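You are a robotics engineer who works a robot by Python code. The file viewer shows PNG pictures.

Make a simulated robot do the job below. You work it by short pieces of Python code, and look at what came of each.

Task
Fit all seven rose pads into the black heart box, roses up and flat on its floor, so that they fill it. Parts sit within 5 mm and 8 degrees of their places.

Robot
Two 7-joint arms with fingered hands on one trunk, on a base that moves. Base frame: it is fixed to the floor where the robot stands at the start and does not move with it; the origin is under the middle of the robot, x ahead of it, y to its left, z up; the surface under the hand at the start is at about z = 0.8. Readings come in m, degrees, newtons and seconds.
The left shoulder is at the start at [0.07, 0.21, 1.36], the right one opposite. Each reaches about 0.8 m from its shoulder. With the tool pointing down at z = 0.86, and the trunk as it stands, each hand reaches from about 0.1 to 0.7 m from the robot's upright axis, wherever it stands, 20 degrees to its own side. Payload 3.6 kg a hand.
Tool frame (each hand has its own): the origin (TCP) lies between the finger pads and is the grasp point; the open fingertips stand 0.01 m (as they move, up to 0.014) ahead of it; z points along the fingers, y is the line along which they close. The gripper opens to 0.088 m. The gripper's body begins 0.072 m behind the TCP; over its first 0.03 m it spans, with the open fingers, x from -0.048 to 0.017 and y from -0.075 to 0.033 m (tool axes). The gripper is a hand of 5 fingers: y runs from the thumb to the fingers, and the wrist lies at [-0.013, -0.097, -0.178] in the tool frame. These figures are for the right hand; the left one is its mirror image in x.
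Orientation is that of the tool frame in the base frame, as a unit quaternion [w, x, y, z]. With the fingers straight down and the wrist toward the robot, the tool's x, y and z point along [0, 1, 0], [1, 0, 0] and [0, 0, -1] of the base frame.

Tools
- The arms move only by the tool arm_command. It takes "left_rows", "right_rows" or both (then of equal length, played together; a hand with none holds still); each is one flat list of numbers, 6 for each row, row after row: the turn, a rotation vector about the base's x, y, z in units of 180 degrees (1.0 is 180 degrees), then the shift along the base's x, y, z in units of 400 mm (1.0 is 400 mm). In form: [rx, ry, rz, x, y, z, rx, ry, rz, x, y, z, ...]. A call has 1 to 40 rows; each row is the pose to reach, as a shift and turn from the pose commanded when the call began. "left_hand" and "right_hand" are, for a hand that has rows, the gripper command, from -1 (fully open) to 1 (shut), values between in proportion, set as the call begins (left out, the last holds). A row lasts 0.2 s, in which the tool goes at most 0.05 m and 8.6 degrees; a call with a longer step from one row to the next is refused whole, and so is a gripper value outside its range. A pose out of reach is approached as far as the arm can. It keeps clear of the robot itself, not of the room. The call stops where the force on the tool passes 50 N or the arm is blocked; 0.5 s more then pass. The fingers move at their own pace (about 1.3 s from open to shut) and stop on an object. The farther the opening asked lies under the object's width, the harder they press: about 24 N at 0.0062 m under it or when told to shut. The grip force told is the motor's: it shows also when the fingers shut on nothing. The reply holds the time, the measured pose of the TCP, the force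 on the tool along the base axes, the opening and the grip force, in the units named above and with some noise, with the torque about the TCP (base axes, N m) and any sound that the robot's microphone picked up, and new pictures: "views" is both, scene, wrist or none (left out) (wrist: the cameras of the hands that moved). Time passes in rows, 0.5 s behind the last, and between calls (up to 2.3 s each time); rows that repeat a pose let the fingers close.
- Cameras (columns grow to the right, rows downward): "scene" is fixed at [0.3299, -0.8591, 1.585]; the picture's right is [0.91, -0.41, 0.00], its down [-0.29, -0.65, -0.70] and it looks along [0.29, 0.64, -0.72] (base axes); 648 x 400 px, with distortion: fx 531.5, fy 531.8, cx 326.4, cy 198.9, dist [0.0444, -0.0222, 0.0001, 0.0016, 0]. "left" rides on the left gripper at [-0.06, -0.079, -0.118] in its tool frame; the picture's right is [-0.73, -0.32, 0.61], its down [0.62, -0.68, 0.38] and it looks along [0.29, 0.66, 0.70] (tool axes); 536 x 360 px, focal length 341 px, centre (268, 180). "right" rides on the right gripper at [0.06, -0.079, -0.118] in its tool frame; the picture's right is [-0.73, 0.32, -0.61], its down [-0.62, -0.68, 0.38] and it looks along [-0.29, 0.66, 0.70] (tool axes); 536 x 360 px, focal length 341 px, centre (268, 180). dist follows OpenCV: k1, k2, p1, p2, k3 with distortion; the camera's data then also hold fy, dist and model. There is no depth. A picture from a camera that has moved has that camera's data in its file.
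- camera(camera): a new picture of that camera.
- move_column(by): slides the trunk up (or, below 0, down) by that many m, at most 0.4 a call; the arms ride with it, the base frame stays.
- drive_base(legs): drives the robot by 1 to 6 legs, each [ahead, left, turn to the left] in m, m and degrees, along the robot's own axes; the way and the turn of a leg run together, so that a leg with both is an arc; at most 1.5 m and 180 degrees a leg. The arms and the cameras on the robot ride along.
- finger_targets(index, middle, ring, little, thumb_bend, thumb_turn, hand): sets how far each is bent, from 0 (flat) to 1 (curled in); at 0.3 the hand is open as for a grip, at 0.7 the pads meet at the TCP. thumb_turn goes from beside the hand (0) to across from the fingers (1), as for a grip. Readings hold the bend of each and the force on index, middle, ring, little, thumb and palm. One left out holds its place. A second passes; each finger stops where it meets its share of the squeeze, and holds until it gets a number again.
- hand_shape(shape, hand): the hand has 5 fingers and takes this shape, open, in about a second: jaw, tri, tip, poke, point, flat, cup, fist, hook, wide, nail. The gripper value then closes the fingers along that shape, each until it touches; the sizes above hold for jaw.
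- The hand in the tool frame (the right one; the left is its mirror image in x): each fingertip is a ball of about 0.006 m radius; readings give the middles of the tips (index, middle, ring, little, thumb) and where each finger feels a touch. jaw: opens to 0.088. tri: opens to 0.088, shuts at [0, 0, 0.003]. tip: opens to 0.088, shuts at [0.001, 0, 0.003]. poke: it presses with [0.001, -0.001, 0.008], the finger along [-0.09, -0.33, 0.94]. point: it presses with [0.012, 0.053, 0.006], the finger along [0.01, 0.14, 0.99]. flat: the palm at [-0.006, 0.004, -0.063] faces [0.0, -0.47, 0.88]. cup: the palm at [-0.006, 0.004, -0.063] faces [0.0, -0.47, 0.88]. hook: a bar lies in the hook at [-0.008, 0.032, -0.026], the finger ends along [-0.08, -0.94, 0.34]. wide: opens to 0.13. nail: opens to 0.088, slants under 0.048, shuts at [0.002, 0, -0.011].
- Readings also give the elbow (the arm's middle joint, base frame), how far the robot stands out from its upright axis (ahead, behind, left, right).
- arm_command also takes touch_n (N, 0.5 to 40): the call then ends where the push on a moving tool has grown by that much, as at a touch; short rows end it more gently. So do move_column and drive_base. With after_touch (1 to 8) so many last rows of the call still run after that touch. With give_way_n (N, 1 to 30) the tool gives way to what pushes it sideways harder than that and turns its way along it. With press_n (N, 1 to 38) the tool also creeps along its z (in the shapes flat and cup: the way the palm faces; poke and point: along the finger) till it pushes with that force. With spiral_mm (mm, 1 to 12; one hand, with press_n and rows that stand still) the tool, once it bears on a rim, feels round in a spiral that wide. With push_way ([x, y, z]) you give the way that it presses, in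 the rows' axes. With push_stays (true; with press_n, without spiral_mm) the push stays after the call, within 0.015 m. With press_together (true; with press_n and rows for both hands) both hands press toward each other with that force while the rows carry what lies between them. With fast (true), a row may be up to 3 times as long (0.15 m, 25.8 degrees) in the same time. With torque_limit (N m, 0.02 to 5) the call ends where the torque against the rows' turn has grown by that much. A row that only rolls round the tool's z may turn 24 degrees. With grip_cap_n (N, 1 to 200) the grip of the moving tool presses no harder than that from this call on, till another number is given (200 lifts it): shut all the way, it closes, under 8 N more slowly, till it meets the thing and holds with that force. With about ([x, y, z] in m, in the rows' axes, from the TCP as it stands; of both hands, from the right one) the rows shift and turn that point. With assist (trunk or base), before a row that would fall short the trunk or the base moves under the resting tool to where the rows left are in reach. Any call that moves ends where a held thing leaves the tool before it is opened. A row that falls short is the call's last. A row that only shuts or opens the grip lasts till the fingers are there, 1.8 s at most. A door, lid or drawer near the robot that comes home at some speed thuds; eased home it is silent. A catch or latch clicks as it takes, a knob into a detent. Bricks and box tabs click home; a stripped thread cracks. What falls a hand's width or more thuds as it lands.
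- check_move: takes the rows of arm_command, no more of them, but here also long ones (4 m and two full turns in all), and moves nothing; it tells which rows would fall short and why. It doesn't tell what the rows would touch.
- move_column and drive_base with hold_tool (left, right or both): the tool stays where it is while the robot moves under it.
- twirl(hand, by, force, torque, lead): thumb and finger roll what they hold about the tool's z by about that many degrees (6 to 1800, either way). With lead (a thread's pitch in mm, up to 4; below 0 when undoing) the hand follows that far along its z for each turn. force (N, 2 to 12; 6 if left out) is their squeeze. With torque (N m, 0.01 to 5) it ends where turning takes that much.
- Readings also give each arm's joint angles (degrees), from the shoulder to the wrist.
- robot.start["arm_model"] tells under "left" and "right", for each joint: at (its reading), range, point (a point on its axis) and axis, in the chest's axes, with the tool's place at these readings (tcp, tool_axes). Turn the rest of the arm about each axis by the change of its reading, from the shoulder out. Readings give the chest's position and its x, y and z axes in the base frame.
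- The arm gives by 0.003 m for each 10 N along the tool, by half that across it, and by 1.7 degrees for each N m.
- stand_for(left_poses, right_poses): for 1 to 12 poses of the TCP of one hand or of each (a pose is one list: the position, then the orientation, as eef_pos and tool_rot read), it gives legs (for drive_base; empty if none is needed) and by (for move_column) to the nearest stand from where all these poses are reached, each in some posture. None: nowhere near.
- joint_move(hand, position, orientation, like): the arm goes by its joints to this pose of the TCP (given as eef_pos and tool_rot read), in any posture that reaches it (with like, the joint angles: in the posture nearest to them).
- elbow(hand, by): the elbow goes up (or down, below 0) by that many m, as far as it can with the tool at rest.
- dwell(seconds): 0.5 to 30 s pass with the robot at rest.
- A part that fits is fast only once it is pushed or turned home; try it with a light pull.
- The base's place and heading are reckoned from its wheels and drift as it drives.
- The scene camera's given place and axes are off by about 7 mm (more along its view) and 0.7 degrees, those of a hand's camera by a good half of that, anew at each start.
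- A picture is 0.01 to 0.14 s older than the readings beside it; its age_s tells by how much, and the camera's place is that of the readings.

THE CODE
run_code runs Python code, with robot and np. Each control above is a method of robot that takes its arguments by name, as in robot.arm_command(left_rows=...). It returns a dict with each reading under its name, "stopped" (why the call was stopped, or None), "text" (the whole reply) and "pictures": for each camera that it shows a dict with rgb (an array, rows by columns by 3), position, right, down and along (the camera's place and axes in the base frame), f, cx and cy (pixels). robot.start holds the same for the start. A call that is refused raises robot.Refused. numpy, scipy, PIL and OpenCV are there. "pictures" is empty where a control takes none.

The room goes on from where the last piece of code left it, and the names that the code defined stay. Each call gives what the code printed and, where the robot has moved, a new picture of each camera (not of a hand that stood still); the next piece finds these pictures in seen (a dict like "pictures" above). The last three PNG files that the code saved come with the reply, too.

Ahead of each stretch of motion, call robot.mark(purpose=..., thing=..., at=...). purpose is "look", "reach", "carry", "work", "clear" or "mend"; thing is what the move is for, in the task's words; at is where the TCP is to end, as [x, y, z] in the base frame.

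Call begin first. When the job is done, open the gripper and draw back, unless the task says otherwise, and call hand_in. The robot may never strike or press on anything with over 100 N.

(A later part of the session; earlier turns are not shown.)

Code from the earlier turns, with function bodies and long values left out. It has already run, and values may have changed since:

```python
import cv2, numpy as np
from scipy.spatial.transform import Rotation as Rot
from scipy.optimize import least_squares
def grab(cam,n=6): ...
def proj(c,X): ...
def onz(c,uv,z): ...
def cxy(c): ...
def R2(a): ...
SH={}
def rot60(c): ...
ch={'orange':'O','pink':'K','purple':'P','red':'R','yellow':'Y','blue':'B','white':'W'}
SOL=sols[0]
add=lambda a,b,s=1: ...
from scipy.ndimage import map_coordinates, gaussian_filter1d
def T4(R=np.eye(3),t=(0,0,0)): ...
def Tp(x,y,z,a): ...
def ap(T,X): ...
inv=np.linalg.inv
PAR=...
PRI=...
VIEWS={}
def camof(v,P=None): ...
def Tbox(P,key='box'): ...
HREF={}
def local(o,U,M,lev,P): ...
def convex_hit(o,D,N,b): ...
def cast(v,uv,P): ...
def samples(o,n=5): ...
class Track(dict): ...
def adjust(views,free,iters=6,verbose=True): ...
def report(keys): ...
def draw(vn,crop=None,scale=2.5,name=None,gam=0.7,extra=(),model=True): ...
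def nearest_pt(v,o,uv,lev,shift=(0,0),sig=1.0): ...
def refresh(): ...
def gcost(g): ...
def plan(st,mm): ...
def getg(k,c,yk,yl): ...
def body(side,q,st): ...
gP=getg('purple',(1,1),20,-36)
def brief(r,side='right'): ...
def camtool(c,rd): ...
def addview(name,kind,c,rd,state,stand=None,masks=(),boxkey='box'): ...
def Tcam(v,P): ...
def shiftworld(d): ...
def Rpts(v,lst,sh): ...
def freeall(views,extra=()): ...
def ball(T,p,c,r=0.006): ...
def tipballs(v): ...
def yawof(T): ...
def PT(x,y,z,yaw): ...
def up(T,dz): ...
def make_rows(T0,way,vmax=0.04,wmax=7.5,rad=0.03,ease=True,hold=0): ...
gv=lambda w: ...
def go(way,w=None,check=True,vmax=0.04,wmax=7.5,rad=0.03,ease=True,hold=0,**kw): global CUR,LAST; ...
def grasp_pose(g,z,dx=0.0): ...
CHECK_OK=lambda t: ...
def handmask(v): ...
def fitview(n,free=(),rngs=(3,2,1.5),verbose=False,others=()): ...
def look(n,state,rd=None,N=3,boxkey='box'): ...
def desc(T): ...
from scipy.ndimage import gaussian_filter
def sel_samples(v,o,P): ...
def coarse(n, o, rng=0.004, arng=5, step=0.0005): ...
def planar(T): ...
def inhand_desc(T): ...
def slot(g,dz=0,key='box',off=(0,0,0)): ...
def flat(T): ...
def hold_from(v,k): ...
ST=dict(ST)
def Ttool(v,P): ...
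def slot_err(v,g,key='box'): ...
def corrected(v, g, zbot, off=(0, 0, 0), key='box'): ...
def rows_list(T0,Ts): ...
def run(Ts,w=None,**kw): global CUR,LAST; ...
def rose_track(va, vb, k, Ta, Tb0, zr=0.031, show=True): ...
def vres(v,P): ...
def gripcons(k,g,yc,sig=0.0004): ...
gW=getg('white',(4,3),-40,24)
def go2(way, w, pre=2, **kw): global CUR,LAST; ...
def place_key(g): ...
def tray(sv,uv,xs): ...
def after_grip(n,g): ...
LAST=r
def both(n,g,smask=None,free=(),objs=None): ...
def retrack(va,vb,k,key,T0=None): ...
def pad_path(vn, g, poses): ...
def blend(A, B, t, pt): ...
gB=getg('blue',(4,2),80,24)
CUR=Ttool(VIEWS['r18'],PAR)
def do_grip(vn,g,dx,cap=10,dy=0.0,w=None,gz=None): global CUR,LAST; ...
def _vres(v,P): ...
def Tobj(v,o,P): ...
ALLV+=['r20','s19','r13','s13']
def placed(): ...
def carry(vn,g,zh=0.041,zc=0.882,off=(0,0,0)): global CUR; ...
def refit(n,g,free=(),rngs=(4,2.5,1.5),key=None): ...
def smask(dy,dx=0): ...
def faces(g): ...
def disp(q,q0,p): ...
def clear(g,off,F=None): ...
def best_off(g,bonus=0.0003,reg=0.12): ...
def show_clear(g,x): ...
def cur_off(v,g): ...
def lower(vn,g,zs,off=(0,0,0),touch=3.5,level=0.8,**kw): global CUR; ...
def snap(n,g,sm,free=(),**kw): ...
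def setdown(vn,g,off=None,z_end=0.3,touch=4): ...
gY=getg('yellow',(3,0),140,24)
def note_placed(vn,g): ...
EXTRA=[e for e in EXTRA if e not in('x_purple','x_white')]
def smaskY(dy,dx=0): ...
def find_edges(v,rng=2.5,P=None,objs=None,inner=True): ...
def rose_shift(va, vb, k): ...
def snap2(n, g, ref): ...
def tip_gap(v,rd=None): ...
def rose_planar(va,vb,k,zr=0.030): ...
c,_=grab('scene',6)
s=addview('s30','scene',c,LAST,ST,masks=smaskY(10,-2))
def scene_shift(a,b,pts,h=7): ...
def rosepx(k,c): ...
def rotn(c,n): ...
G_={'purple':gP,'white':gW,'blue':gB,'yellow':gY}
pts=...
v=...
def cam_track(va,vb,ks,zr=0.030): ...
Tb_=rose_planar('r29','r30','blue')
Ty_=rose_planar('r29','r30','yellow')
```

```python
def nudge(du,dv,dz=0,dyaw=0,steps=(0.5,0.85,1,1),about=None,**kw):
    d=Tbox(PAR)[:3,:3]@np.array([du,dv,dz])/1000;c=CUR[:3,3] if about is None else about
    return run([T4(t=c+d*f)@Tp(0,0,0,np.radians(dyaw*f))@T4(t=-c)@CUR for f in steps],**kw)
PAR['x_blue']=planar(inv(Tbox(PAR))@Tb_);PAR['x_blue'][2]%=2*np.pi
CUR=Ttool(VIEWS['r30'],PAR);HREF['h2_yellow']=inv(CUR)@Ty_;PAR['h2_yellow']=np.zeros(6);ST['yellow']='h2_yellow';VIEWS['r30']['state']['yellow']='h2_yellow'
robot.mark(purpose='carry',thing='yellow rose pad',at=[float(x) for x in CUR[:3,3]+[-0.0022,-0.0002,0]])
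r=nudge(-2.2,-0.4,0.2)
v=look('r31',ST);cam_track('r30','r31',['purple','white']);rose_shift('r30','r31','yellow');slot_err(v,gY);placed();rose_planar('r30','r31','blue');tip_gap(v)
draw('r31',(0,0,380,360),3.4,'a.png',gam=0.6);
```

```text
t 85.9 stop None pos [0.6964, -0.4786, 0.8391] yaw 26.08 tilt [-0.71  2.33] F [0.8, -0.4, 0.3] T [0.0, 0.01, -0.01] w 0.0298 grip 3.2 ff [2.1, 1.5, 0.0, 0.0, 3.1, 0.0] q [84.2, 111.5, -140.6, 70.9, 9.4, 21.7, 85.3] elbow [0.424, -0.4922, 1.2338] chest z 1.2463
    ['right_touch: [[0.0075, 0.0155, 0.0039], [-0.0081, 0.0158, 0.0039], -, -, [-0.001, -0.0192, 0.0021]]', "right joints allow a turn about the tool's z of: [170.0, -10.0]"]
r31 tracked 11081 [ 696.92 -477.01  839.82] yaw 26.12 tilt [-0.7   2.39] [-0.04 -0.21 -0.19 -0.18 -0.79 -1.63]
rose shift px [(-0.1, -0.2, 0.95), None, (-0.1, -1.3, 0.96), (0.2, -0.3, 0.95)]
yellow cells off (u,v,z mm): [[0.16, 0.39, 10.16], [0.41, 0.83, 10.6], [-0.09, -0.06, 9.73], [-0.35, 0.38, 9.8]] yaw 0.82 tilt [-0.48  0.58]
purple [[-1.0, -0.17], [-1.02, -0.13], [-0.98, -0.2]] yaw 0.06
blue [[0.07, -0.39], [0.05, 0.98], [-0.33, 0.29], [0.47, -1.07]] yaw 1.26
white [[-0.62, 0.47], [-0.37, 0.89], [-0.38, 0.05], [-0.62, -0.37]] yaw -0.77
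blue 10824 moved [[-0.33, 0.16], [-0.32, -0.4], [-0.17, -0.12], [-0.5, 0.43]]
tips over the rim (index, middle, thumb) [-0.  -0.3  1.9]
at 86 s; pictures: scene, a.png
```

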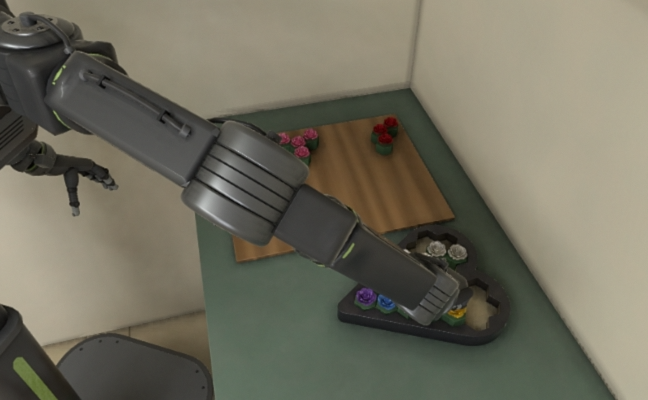

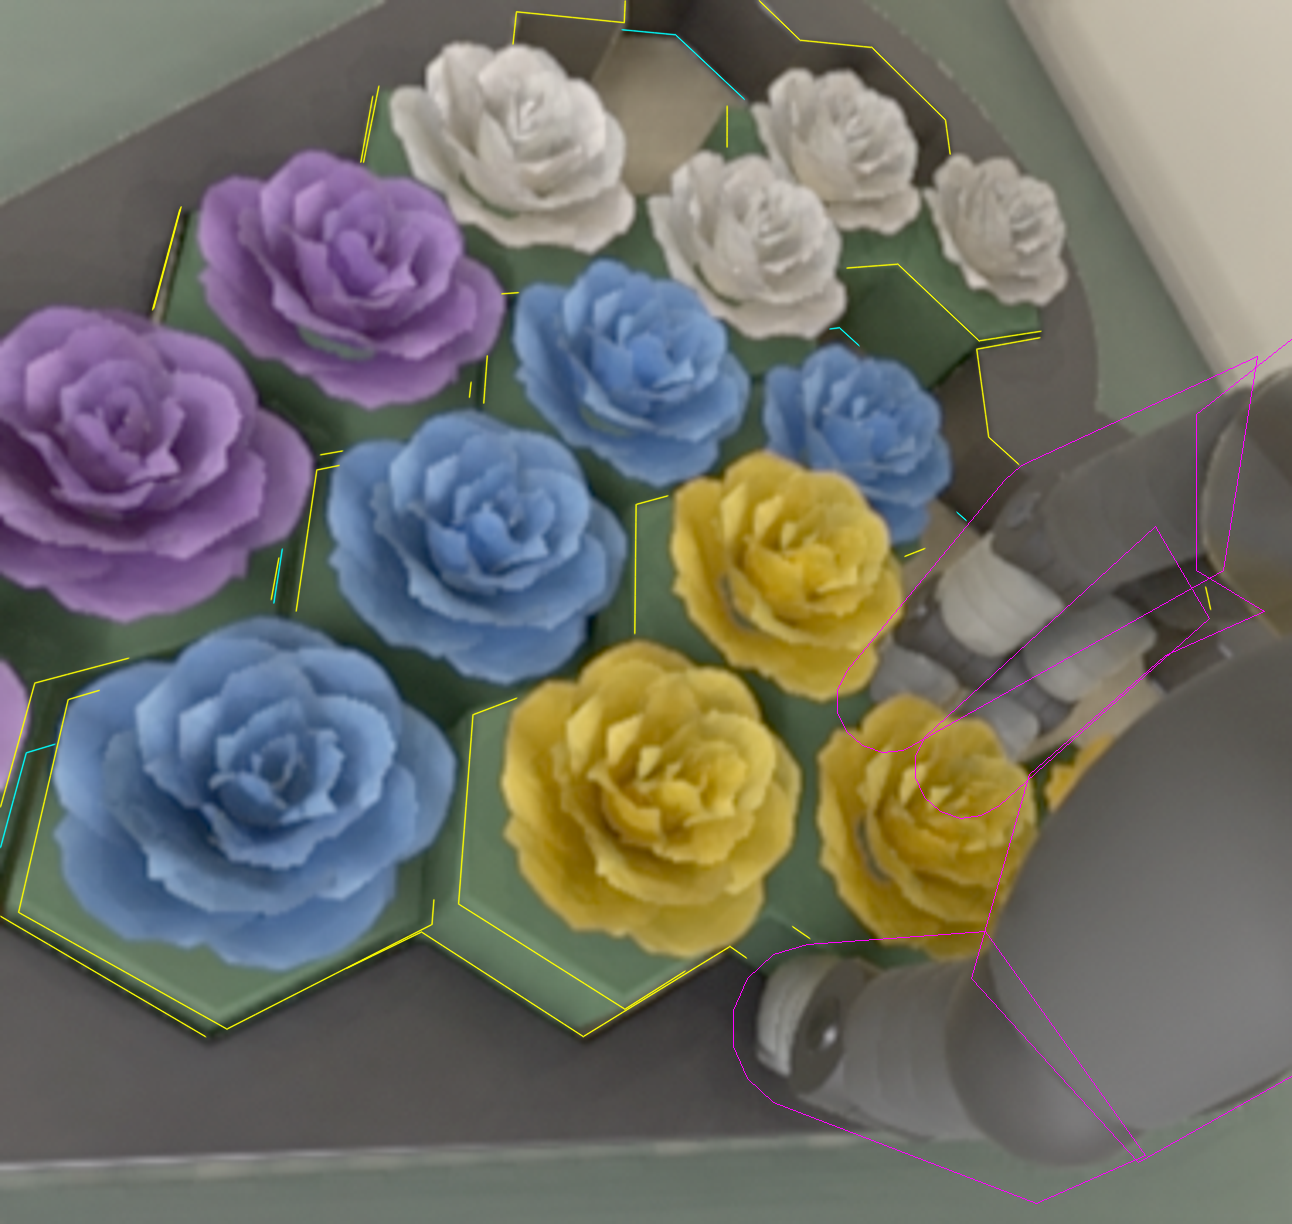

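```python
CUR=Ttool(VIEWS['r31'],PAR);note_placed('r31',gY);refresh()
gK=getg('pink',(6,2),80,24);G_['pink']=gK;print(gK['pk'],gK['yk'],gK['yl'],gK['loc'],gK['lat'],gK['lon'])
Tk=grasp_pose(gK,0.868)
robot.mark(purpose='reach',thing='pink rose pad',at=[float(x) for x in up(Tk,-0.04)[:3,3]])
r=go2([up(CUR,0.043),up(Tk,0.014),Tk],0.046,rad=0.012)
if r:
    print(r['right_fingertips']);v=look('r32',ST);fitview('r32');report(['n_r32']);print(desc(Ttool(v,PAR)));draw('r32',None,2.2,'a.png',extra=tipballs(v));
    c,_=grab('scene',6);s=addview('s32','scene',c,LAST,ST,masks=[]);draw('s32',(325,210,525,360),6,'b.png');
    pts={'%s%d%d'%(ch[k],*c):rosepx(k,c) for k in ('purple','white','blue') for c in SOL[k]};scene_shift('s25','s32',pts,6)
```

```text
[0.6795 0.0176] 81.59920884089325 25.375172934965747 [0.0312 0.018 ] 31.1769145362398 -18.000000000000018
19 rows t 91.3 stop None pos [0.679, 0.0165, 0.8682] yaw 81.62 tilt [-0.14 -0.33] F [-0.1, 0.2, -0.5] T [0.02, 0.01, 0.03] w 0.0462 grip 0.0 ff [0.1, 0.0, 0.0, 0.0, 0.1, 0.1] q [29.9, 61.8, -43.6, 84.7, -98.4, 43.9, 154.5] elbow [0.528, -0.3211, 1.1175] chest z 1.2492
    ["right joints allow a turn about the tool's z of: [10.0, -60.0]"]
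[[0.0086, 0.0293, 0.0031], [-0.0063, 0.0287, 0.0028], [-0.0212, -0.006, -0.0467], [-0.0299, -0.0069, -0.0523], [0.0009, -0.0304, 0.0021]]
{'r32': (53, 0.38)}
n_r32 [ 1.07  0.09  0.33 -0.04 -0.1   0.6 ] +- [0.11 0.19 0.47 1.48 1.46 1.2 ]
[676.42  18.16 867.42] yaw 81.57 tilt [-0.26 -0.25]
s25 -> s32 {'P11': [0.03, -0.01], 'P22': [0.03, 0.08], 'P00': [0.0, -0.0], 'W54': [-0.0, 0.0], 'W33': [0.0, -0.0], 'W64': [-0.0, 0.0], 'W43': [0.0, -0.0], 'B10': [-0.06, 1.26], 'B32': [0.03, 0.01], 'B21': [-0.18, 1.14], 'B42': [0.17, 0.49]}
at 91 s; pictures: scene, right, a.png, b.png
```

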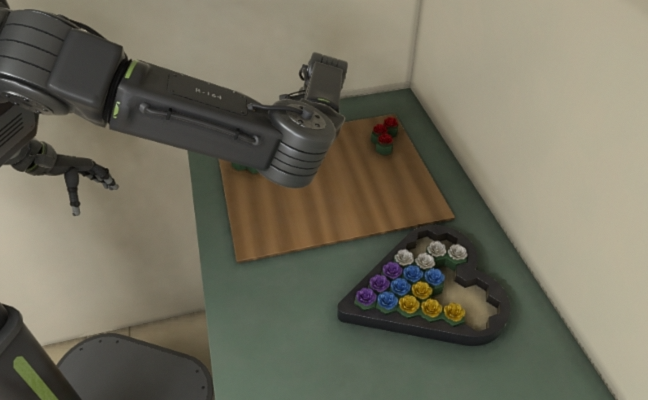

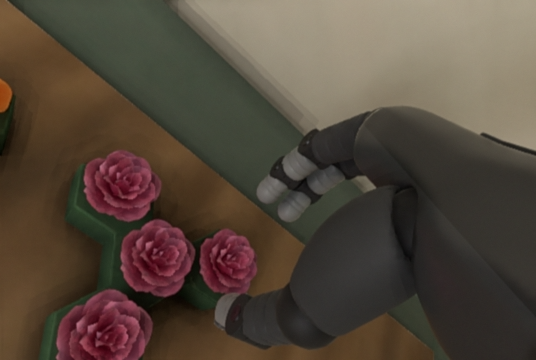

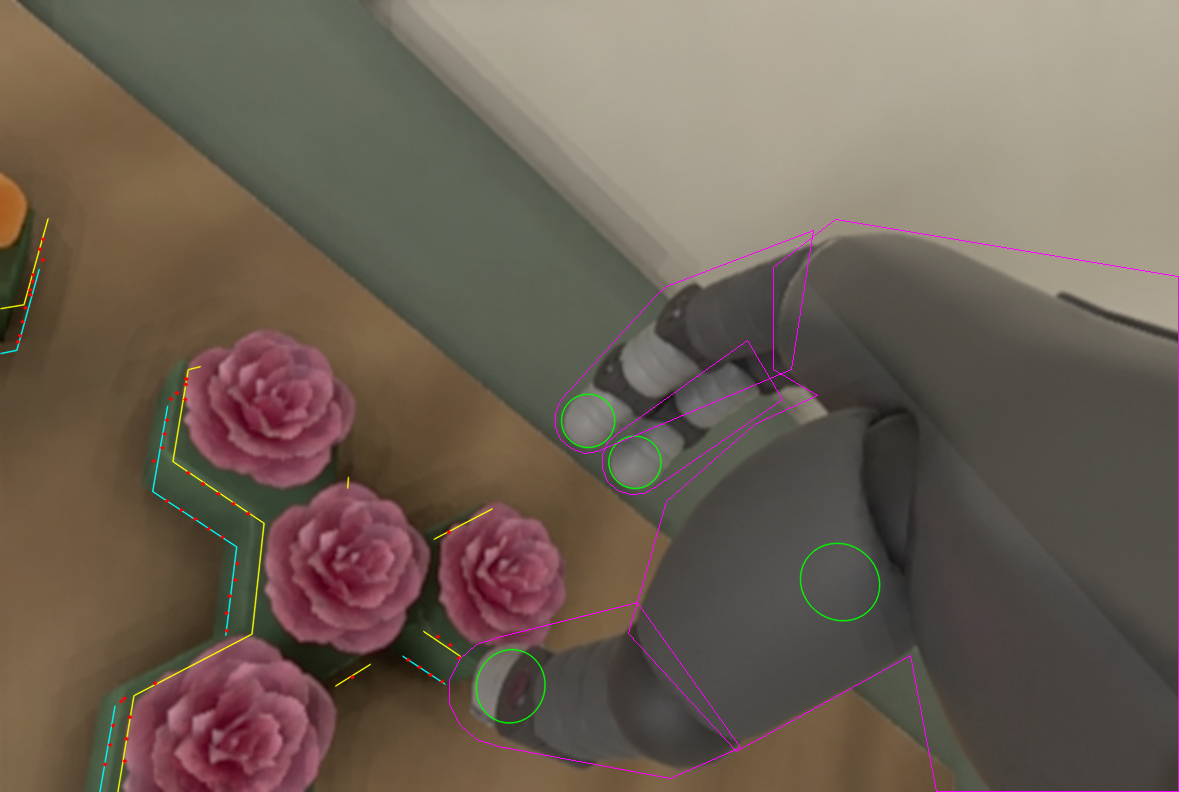

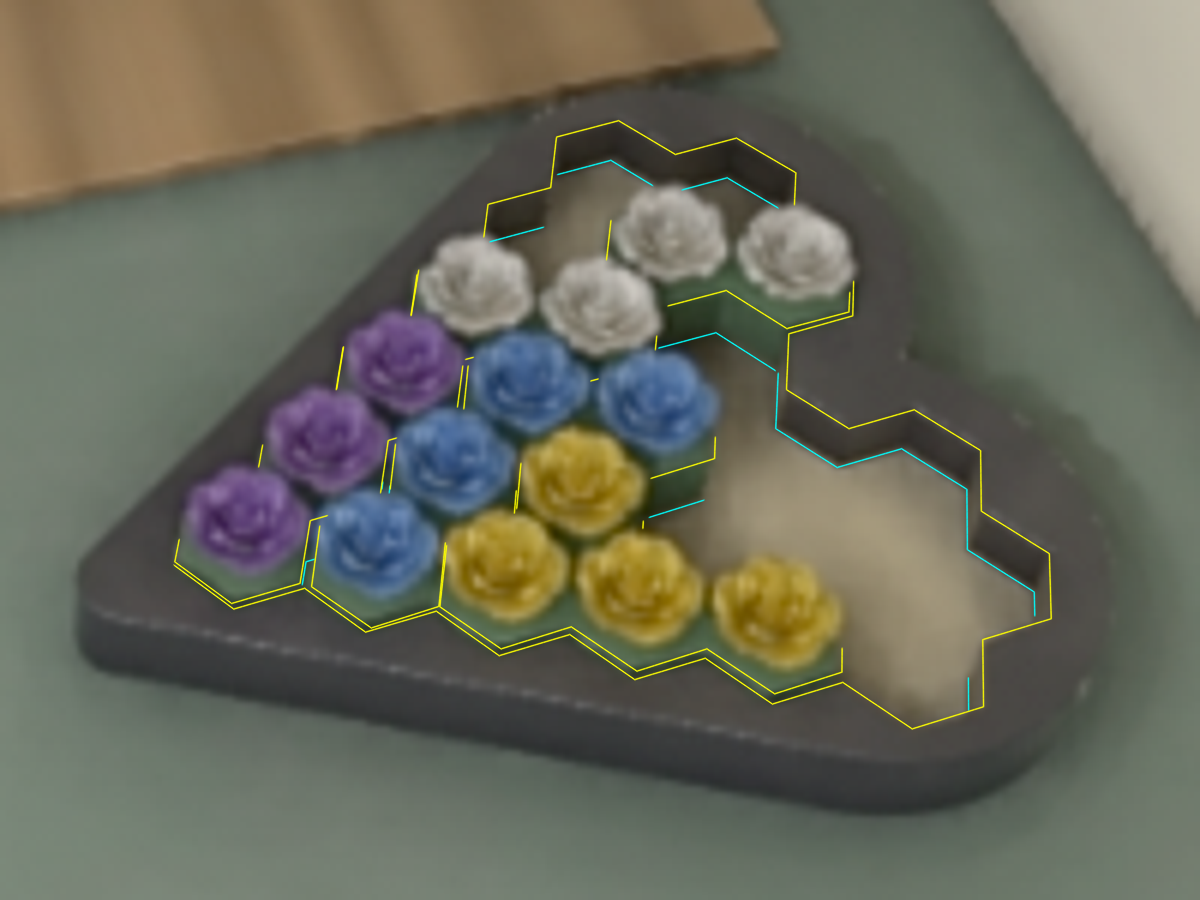

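```python
for u in VIEWS.values(): u['img']=u['img'].astype(np.float64)
_av=addview
def addview(*a,**k):
    v=_av(*a,**k);v['img']=v['img'].astype(np.float64);return v
pts={'%s%d%d'%(ch[k],*c):rosepx(k,c) for k in ('purple','white','blue') for c in SOL[k]};pts.update(boxtip=(342,315,9),boxlobe=(497,325,14),boxleft=(425,233,9))
scene_shift('s25','s32',pts,6)
scene_shift('s19','s25',{k:v for k,v in pts.items() if k[0]!='B'},6)
scene_shift('s0','s32',{k:v for k,v in pts.items() if k[0]=='b'},6)
scene_shift('s29','s30',{k:v for k,v in pts.items() if k in('P00','B10','W64','W54','boxtip','boxlobe')},6)
v=VIEWS['r32'];PAR['n_r32']=np.zeros(6);D=coarse('r32','pink',0.004,1.4)
T=Tobj(v,'pink',PAR);Tt=inv(T@D@inv(T))@v['Tt'];d=inv(v['Tt'])@Tt;PAR['n_r32']=np.r_[d[:3,3],Rot.from_matrix(d[:3,:3]).as_rotvec()]
fitview('r32',rngs=(3,2,1.5));report(['n_r32']);print(desc(Ttool(v,PAR)));draw('r32',(0,60,330,360),3.6,'a.png',extra=tipballs(v));
```

```text
s25 -> s32 {'P11': [0.07, -0.02], 'P22': [0.03, 0.14], 'P00': [0.01, -0.01], 'W54': [-0.02, 0.02], 'W33': [0.02, 0.01], 'W64': [-0.03, -0.02], 'W43': [0.04, -0.02], 'B10': [-0.17, 1.39], 'B32': [0.16, 0.4], 'B21': [-0.36, 1.44], 'B42': [0.12, 0.74], 'boxtip': [-0.0, 0.01], 'boxlobe': [-0.03, 0.0], 'boxleft': [-0.0, 0.01]}
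s19 -> s25 {'P11': [-0.47, 0.31], 'P22': [-0.46, 0.53], 'P00': [-0.06, 0.47], 'W54': [0.06, 0.07], 'W33': [0.02, 0.08], 'W64': [0.08, -0.04], 'W43': [0.04, 0.1], 'boxtip': [0.0, -0.03], 'boxlobe': [-0.0, -0.0], 'boxleft': [-0.04, -0.05]}
s0 -> s32 {'boxtip': [0.29, -0.09], 'boxlobe': [-0.01, 0.04], 'boxleft': [0.24, -0.27]}
s29 -> s30 {'P00': [-0.02, -0.0], 'W54': [0.19, 0.1], 'W64': [-0.02, 0.04], 'B10': [-0.11, -0.18], 'boxtip': [0.01, 0.01], 'boxlobe': [-0.01, -0.0]}
coarse pink 37 0.057 [-1.5  0. ] 0.0
{'r32': (64, 0.15)}
n_r32 [-1.61  0.15  0.09  0.04 -0.43 -0.15] +- [0.1  0.18 0.43 1.47 1.44 1.06]
[679.08  17.83 867.65] yaw 81.61 tilt [-0.24 -0.26]
at 91 s; pictures: a.png
```

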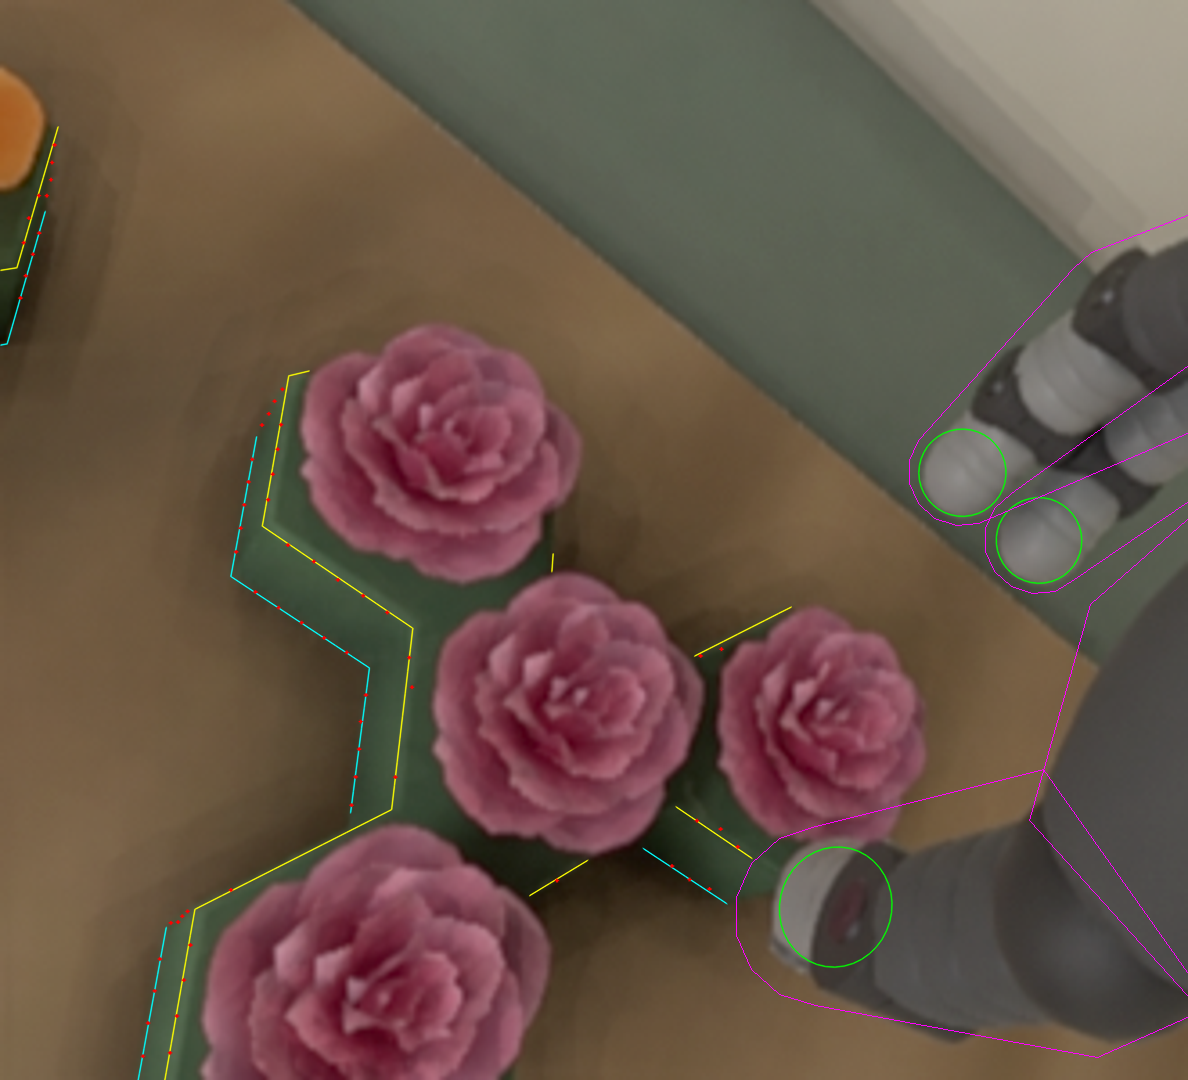

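```python
def set_from_cells(k,offs):
    # offs: {cell:(du,dv) mm}
    g=G_[k];cells=[add(x,g['h']) for x in rotn(SH[k],g['rot'])];q0=PRI['x_'+k][0];C=cxy(SH[k])*0.036
    f=lambda q:np.concatenate([(R2(q[2])@C[cells.index(c)]+q[:2]-R2(q0[2])@C[cells.index(c)]-q0[:2])*1000-o for c,o in offs.items()])
    PAR['x_'+k]=least_squares(f,q0).x
set_from_cells('blue',{(1,0):(0.0,0.35),(2,1):(-0.3,0.7),(3,2):(-0.15,0.4),(4,2):(0.07,0.95)})
s=VIEWS['s32'];s['masks']=[[(0,0),(350,0),(350,190),(200,190),(0,170)]]
find_edges(s,1.5,objs=['box','yellow'],inner=False);adjust(['s32'],['x_yellow']);placed();REFV=[]
ALLV.append('r32');adjust(ALLV,freeall(ALLV,EXTRA),verbose=False);report(['right','zb','b_pink','n_r32']);refresh()
r=do_grip('r32',gK,-0.0006,11,dy=0.0012,gz=0.019)
if r: v=after_grip('r33',gK);draw('r33',(0,60,400,360),3.3,'a.png',extra=tipballs(v),gam=0.6)
draw('s32',(380,260,490,335),11,'b.png',gam=0.6);
```

```text
{'s32': (130, 0.53)}
purple [[-1.0, -0.17], [-1.02, -0.13], [-0.98, -0.2]] yaw 0.06
yellow [[-0.79, -0.18], [-0.56, 0.23], [-1.02, -0.58], [-1.26, -0.18]] yaw 0.74
blue [[-0.09, 0.53], [-0.1, 0.82], [-0.18, 0.67], [-0.01, 0.38]] yaw 0.27
white [[-0.62, 0.47], [-0.37, 0.89], [-0.38, 0.05], [-0.62, -0.37]] yaw -0.77
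right [-0.6  -1.21  2.95 -3.14 -3.24 -6.03] +- [0.28 0.28 0.41 1.14 0.98 1.17]
zb [809.19] +- [0.5]
b_pink [ 645.63    4.22 -145.91] +- [0.38 0.36 1.76]
n_r32 [-1.22  0.11  0.02  0.04 -0.33 -0.25] +- [0.35 0.36 0.49 1.48 1.45 1.2 ]
from [678.69  17.84 867.72] yaw 81.62 tilt [-0.25 -0.26] to [679.87  18.6  828.19] yaw 81.64 tilt [0. 0.]
5 rows t 92.9 stop None pos [0.6798, 0.0185, 0.8288] yaw 81.51 tilt [-0.09  0.35] F [-0.2, -0.2, 0.4] T [-0.02, 0.01, 0.01] w 0.0462 grip 0.2 ff [0.1, 0.0, 0.1, 0.1, 0.0, 0.0] q [28.2, 57.6, -44.3, 78.6, -97.6, 40.3, 149.1] elbow [0.522, -0.31, 1.0992] chest z 1.2492
    ["right joints allow a turn about the tool's z of: [10.0, -60.0]"]
t 95.3 stop None pos [0.6798, 0.0187, 0.8289] yaw 81.51 tilt [0.03 0.34] F [-0.1, -0.5, 0.0] T [0.0, -0.02, -0.04] w 0.0292 grip 11.0 ff [5.5, 5.7, 0.0, 0.1, 11.2, 0.1] q [28.2, 57.6, -44.3, 78.6, -97.6, 40.2, 149.2] elbow [0.522, -0.31, 1.0992] chest z 1.2492
    ['right_touch: [[0.0066, 0.0159, 0.0027], [-0.0076, 0.0167, 0.003], -, -, [0.0002, -0.0178, 0.002]]', "right joints allow a turn about the tool's z of: [10.0, -60.0]"]
[[0.0071, 0.0204, 0.0028], [-0.0072, 0.0194, 0.0032], [-0.0209, -0.0051, -0.0541], [-0.0304, -0.0069, -0.0585], [0.0003, -0.0221, 0.0018]]
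coarse pink 31 0.057 [1. 1.] 0.2
{'r33': (56, 0.13)}
[679.26  20.27 828.01] yaw 81.60 tilt [-0.06  0.28]
b_pink [ 645.63    4.22 -145.91] +- [0.38 0.36 1.76]
b2_pink [ 645.82    5.24 -136.88] +- [0.29 0.57 2.32]
n_r33 [ 0.85 -0.46 -0.73  0.06  0.32 -0.25] +- [0.35 0.52 0.37 1.48 1.43 1.46]
pad in tool: [ 30.85 -19.85  18.78] yaw 179.44 tilt [0.1  0.27] grip point [[-0.15 -1.54 18.81]]
at 95 s; pictures: scene, right, a.png, b.png
```

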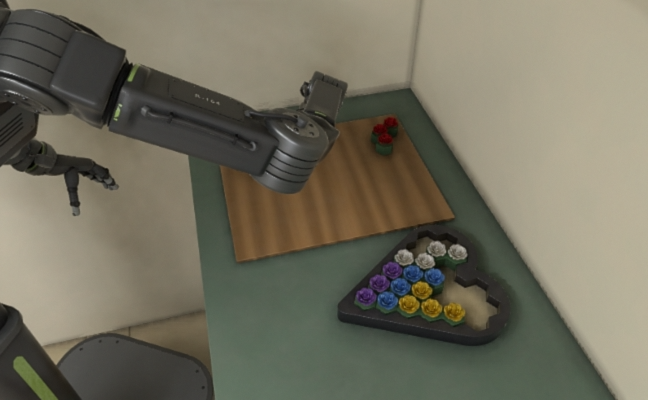

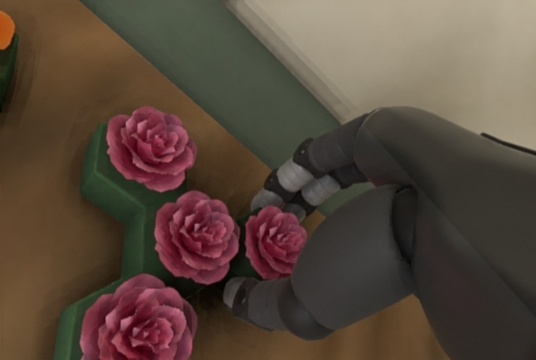

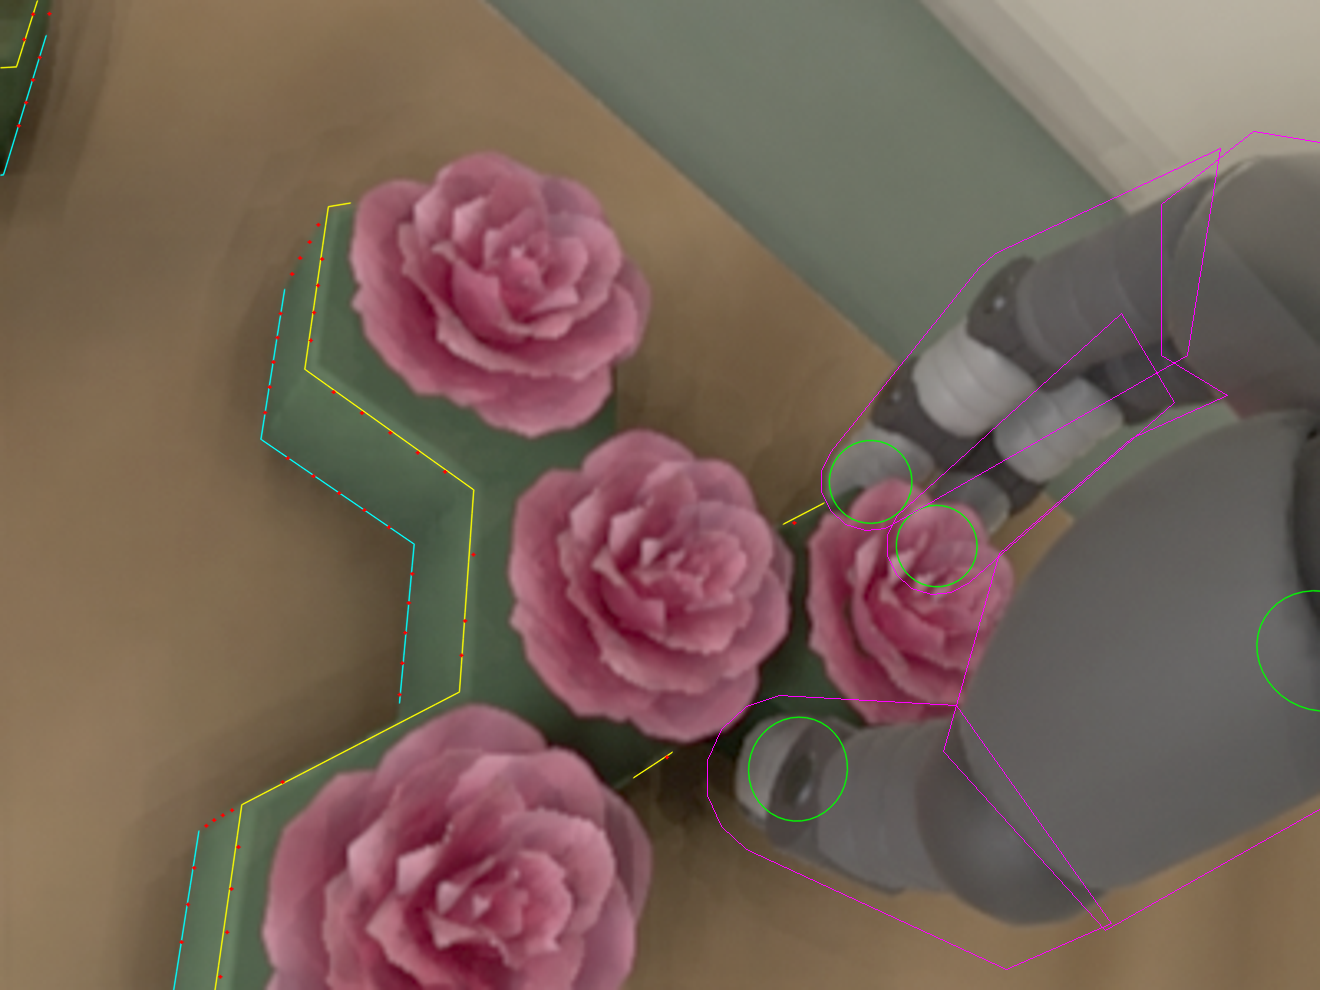

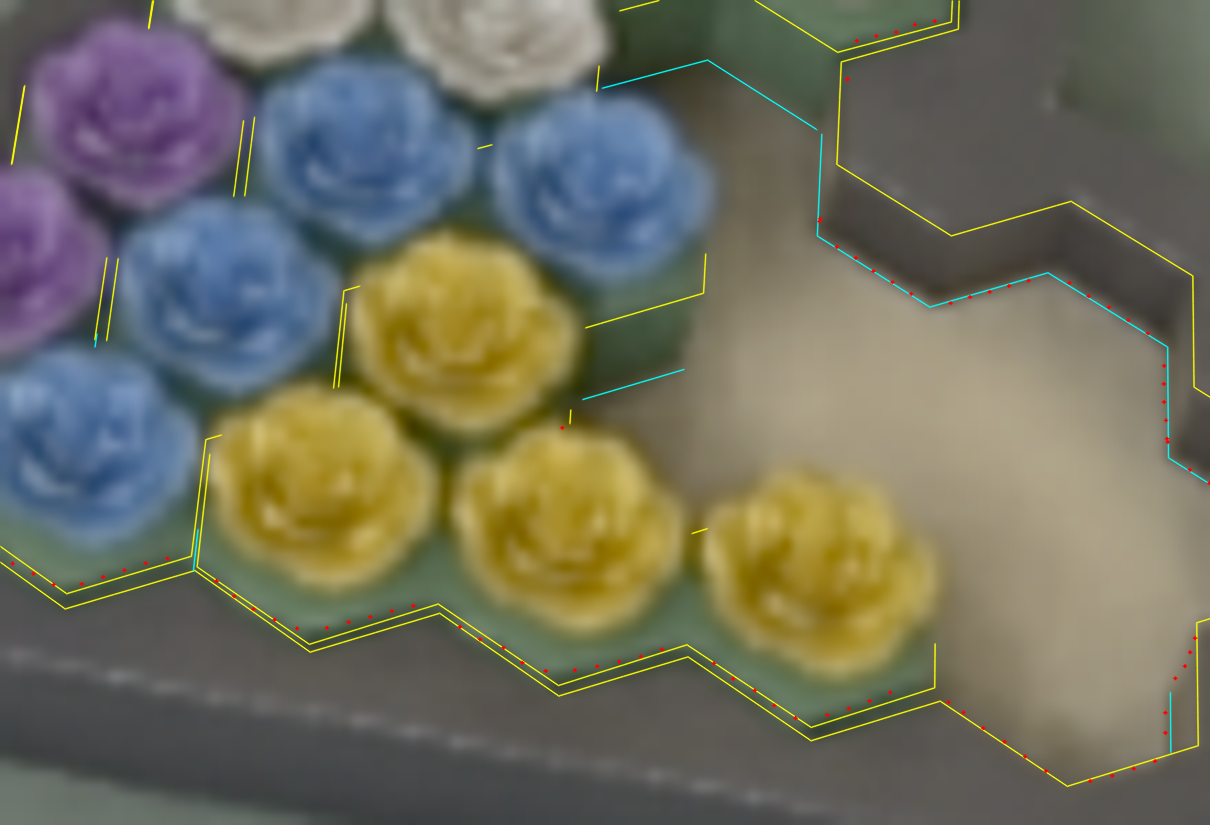

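```python
set_from_cells('yellow',{(3,0):(0.0,0.8),(4,0):(0.0,0.8),(2,0):(0,0.8)})
r=carry('r33',gK,0.045,0.887,off=(0.0002,0.0002,0))
if r:
    v=look('r34',ST);draw('r34',None,2.5,'a.png',gam=0.6);
    c,_=grab('scene',5);s=addview('s34','scene',c,LAST,ST,masks=[]);s['toolview']='r34';draw('s34',(380,235,520,345),9,'b.png',gam=0.6)
```

```text
hover [ 791.51 -466.11  874.94] yaw 24.87 tilt [0. 0.]
18 rows t 99.2 stop None pos [0.7912, -0.4689, 0.8761] yaw 24.91 tilt [0.06 0.1 ] F [0.1, -0.4, 0.5] T [0.01, -0.03, 0.02] w 0.0292 grip 11.6 ff [5.4, 5.7, 0.0, 0.0, 11.0, 0.0] q [44.5, 94.6, -111.3, 51.8, 23.2, 30.0, 90.8] elbow [0.4941, -0.4354, 1.2375] chest z 1.2463
    ['right_touch: [[0.0065, 0.015, 0.0034], [-0.0063, 0.0175, 0.0033], -, -, [-0.0002, -0.018, 0.0022]]', "right joints allow a turn about the tool's z of: [20.0, -20.0]"]
[[0.0071, 0.0204, 0.0028], [-0.0072, 0.0194, 0.0032], [-0.0216, -0.004, -0.0551], [-0.0314, -0.0048, -0.0591], [0.0003, -0.0221, 0.0018]]
at 99 s; pictures: scene, right, a.png, b.png
```

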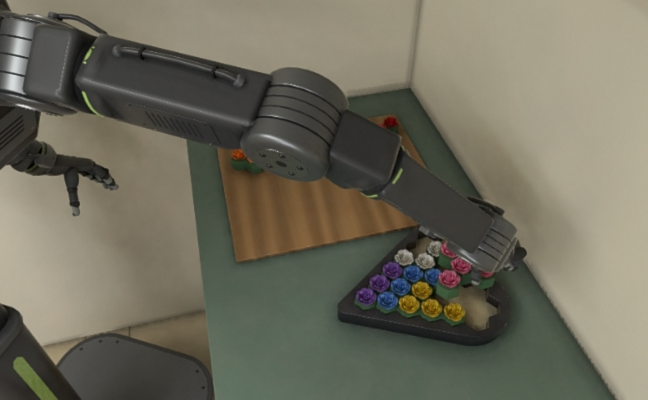

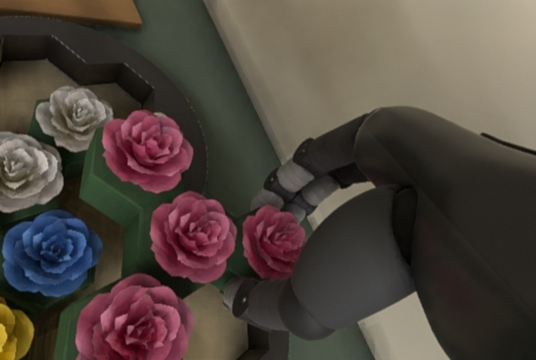

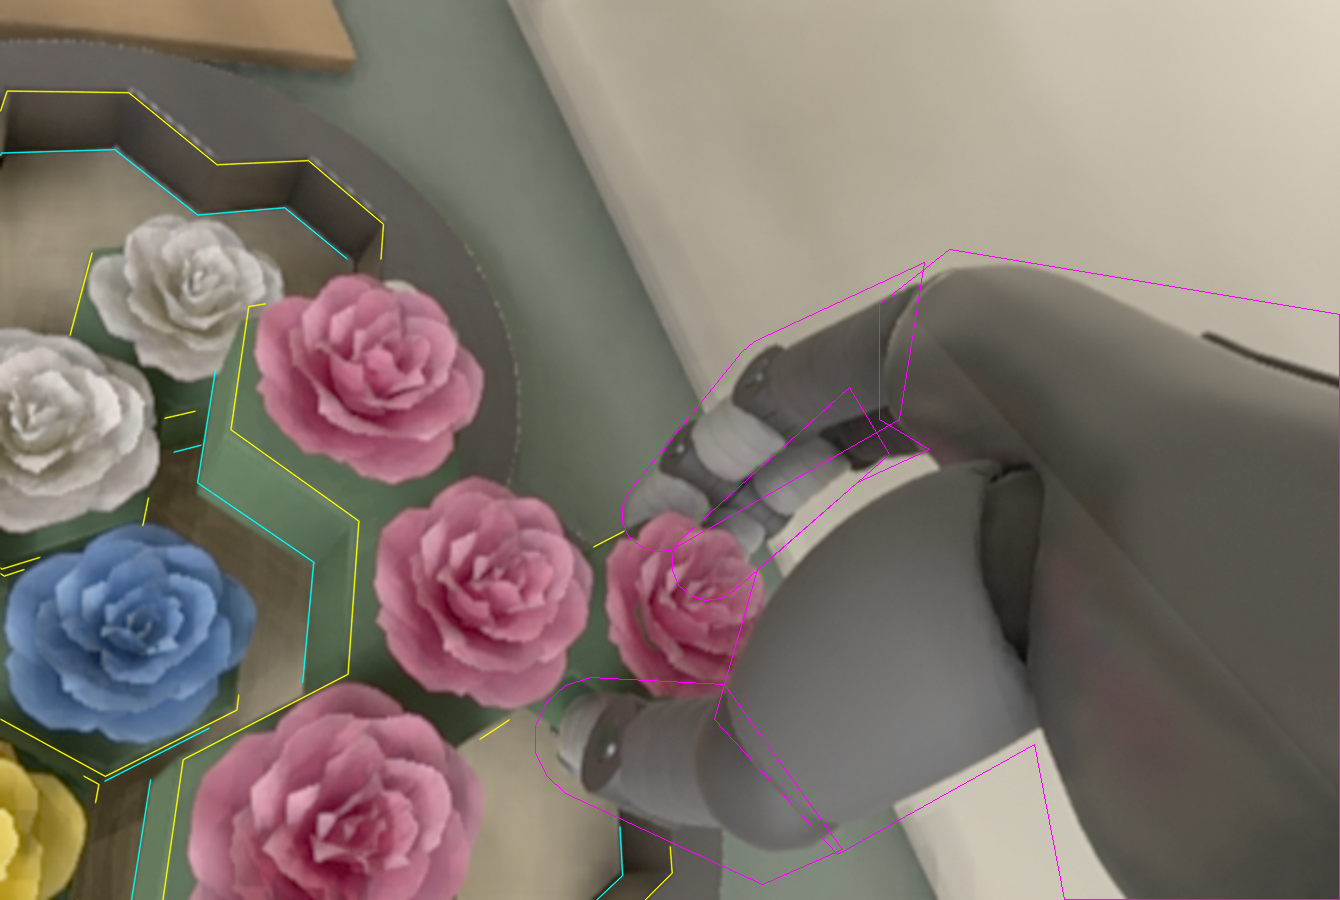

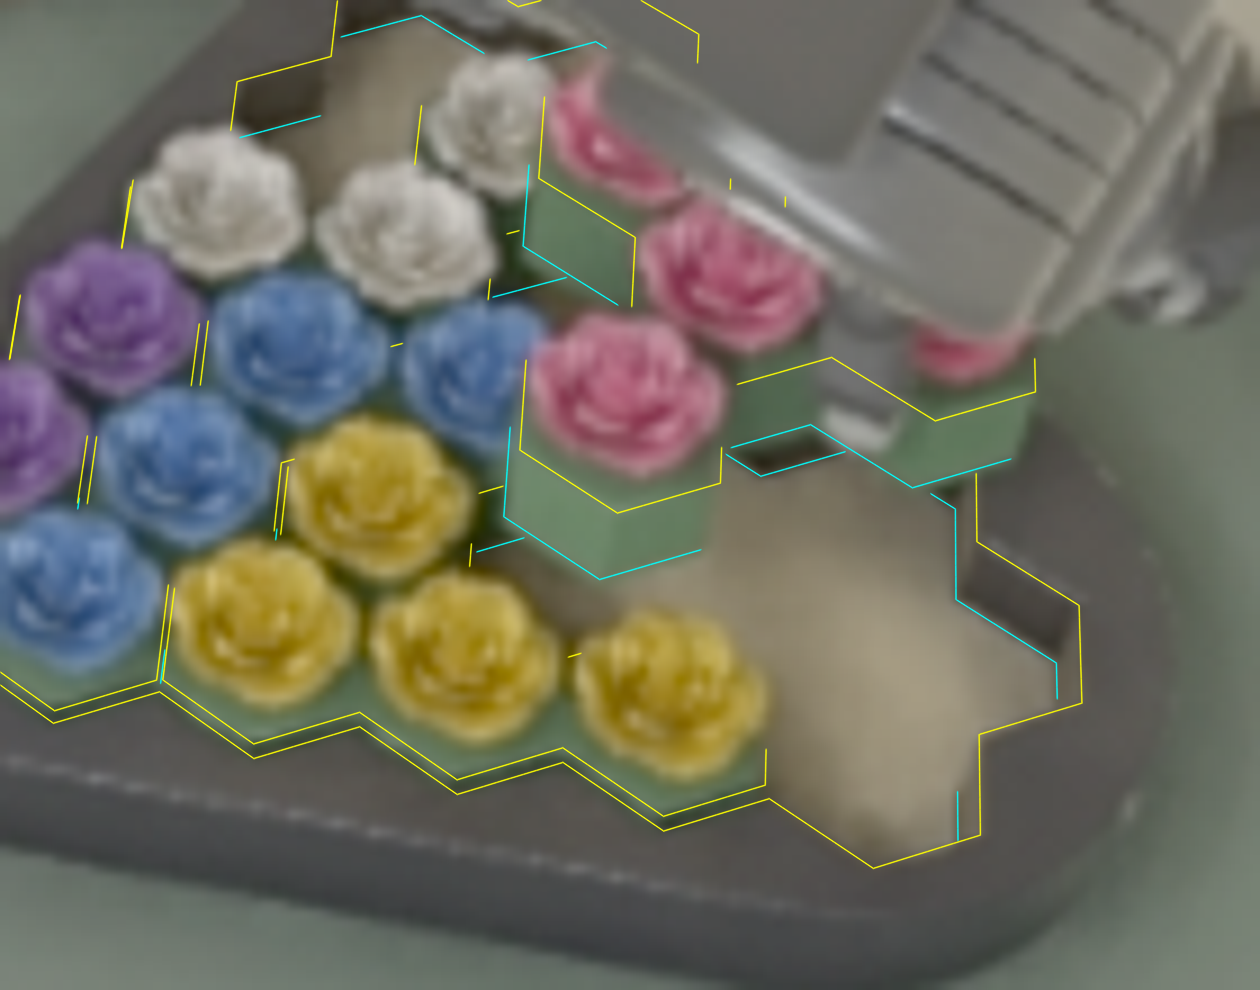

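```python
def face_pos(vn,c,ang,z=0.021):
    # where the green of cell c ends along its face normal (mm from the cell's middle), seen in the scene picture
    v=VIEWS[vn];cm=camof(v);n=np.array([np.cos(np.radians(ang)),np.sin(np.radians(ang))]);t=np.array([-n[1],n[0]]);d=np.arange(0.011,0.025,0.0001);C=cxy([c])[0]*0.036;pr=0
    for w in np.linspace(-0.005,0.005,9):
        uv=proj(cm,ap(Tbox(PAR),np.c_[C+np.outer(d,n)+t*w,np.full(len(d),z)]));pr=pr+np.stack([map_coordinates(v['img'][...,i],[uv[:,1]-.5,uv[:,0]-.5],order=3) for i in range(3)],1)/9
    G=np.gradient(pr[:,1]);m=(d>0.0145)&(d<0.022);i=np.where(m,G,0).argmin();return round(d[i]*1000,2)
for c in [(0,0),(1,0),(2,0),(3,0),(4,0)]: print(c,[(face_pos(n,c,270),face_pos(n,c,210)) for n in ('s32','s34')], (face_pos('s25',c,270),face_pos('s25',c,210)) if c[0]<2 else '')
def smaskK(dy,dx=0): return [[(0,0),(140,0),(400,110),(480,190),(535,235),(535,275+dy),(497+dx,274+dy),(482+dx,272+dy),(481+dx,287+dy),(470+dx,287+dy),(470+dx,268+dy),(446+dx,247+dy),(440,238+dy),(410,222+dy),(360,195),(190,150),(0,120)]]
s['masks']=smaskK(0);v=VIEWS['r34']
for rng in (4,2.5,1.5,1.5):
    find_edges(v,rng,inner=rng<2);find_edges(s,min(rng,2),objs=['pink'],inner=False);adjust(['r34','s34'],['n_r34','h_pink'],verbose=rng<2)
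report(['n_r34','h_pink']);slot_err(v,gK);print(desc(Ttool(v,PAR)));rose_shift('r33','r34','pink')
T=rose_track(VIEWS['r33'],v,'pink',Tobj(VIEWS['r33'],'pink',PAR),Tobj(v,'pink',PAR));Ti=inv(Ttool(v,PAR));print('roses',inhand_desc(Ti@T));print('edges',inhand_desc(Ti@Tobj(v,'pink',PAR)))
draw('r34',(0,0,380,360),3.4,'a.png',gam=0.6);draw('s34',(400,235,520,325),10,'b.png',gam=0.6);
```

```text
(0, 0) [(np.float64(17.1), np.float64(16.8)), (np.float64(17.0), np.float64(16.8))] (np.float64(17.1), np.float64(16.8))
(1, 0) [(np.float64(16.1), np.float64(17.8)), (np.float64(16.2), np.float64(17.8))] (np.float64(17.6), np.float64(18.3))
(2, 0) [(np.float64(16.7), np.float64(19.0)), (np.float64(16.7), np.float64(19.0))] 
(3, 0) [(np.float64(16.9), np.float64(18.7)), (np.float64(17.0), np.float64(18.8))] 
(4, 0) [(np.float64(16.0), np.float64(18.1)), (np.float64(16.0), np.float64(18.2))] 
{'r34': (101, 0.33), 's34': (30, 0.15)}
{'r34': (100, 0.3), 's34': (30, 0.14)}
n_r34 [-0.25 -0.43  0.1   0.06 -0.07 -1.28] +- [0.13 0.24 0.25 1.33 1.2  1.16]
h_pink [  0.63   0.06  -1.7  -10.16 -49.67  -3.11] +- [0.08 0.15 0.35 5.83 4.91 1.86]
pink cells off (u,v,z mm): [[0.59, -2.76, 44.84], [0.63, -2.8, 43.04], [0.57, -2.75, 46.16], [0.58, -2.72, 45.31]] yaw -0.02 tilt [-0.77  2.86]
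[ 791.45 -468.44  876.42] yaw 25.01 tilt [0.05 0.1 ]
rose shift px [(-4.7, -0.4, 0.85), (-5.4, 2.0, 0.85), (-2.4, -1.0, 0.84), None]
rose fit rms 0.096 [4449 4509 1836 2954]
roses pad in tool: [ 30.22 -19.47  20.87] yaw 179.62 tilt [ 2.82 -0.03]
edges pad in tool: [ 30.22 -19.79  20.48] yaw 179.59 tilt [2.94 0.82]
at 99 s; pictures: a.png, b.png
```

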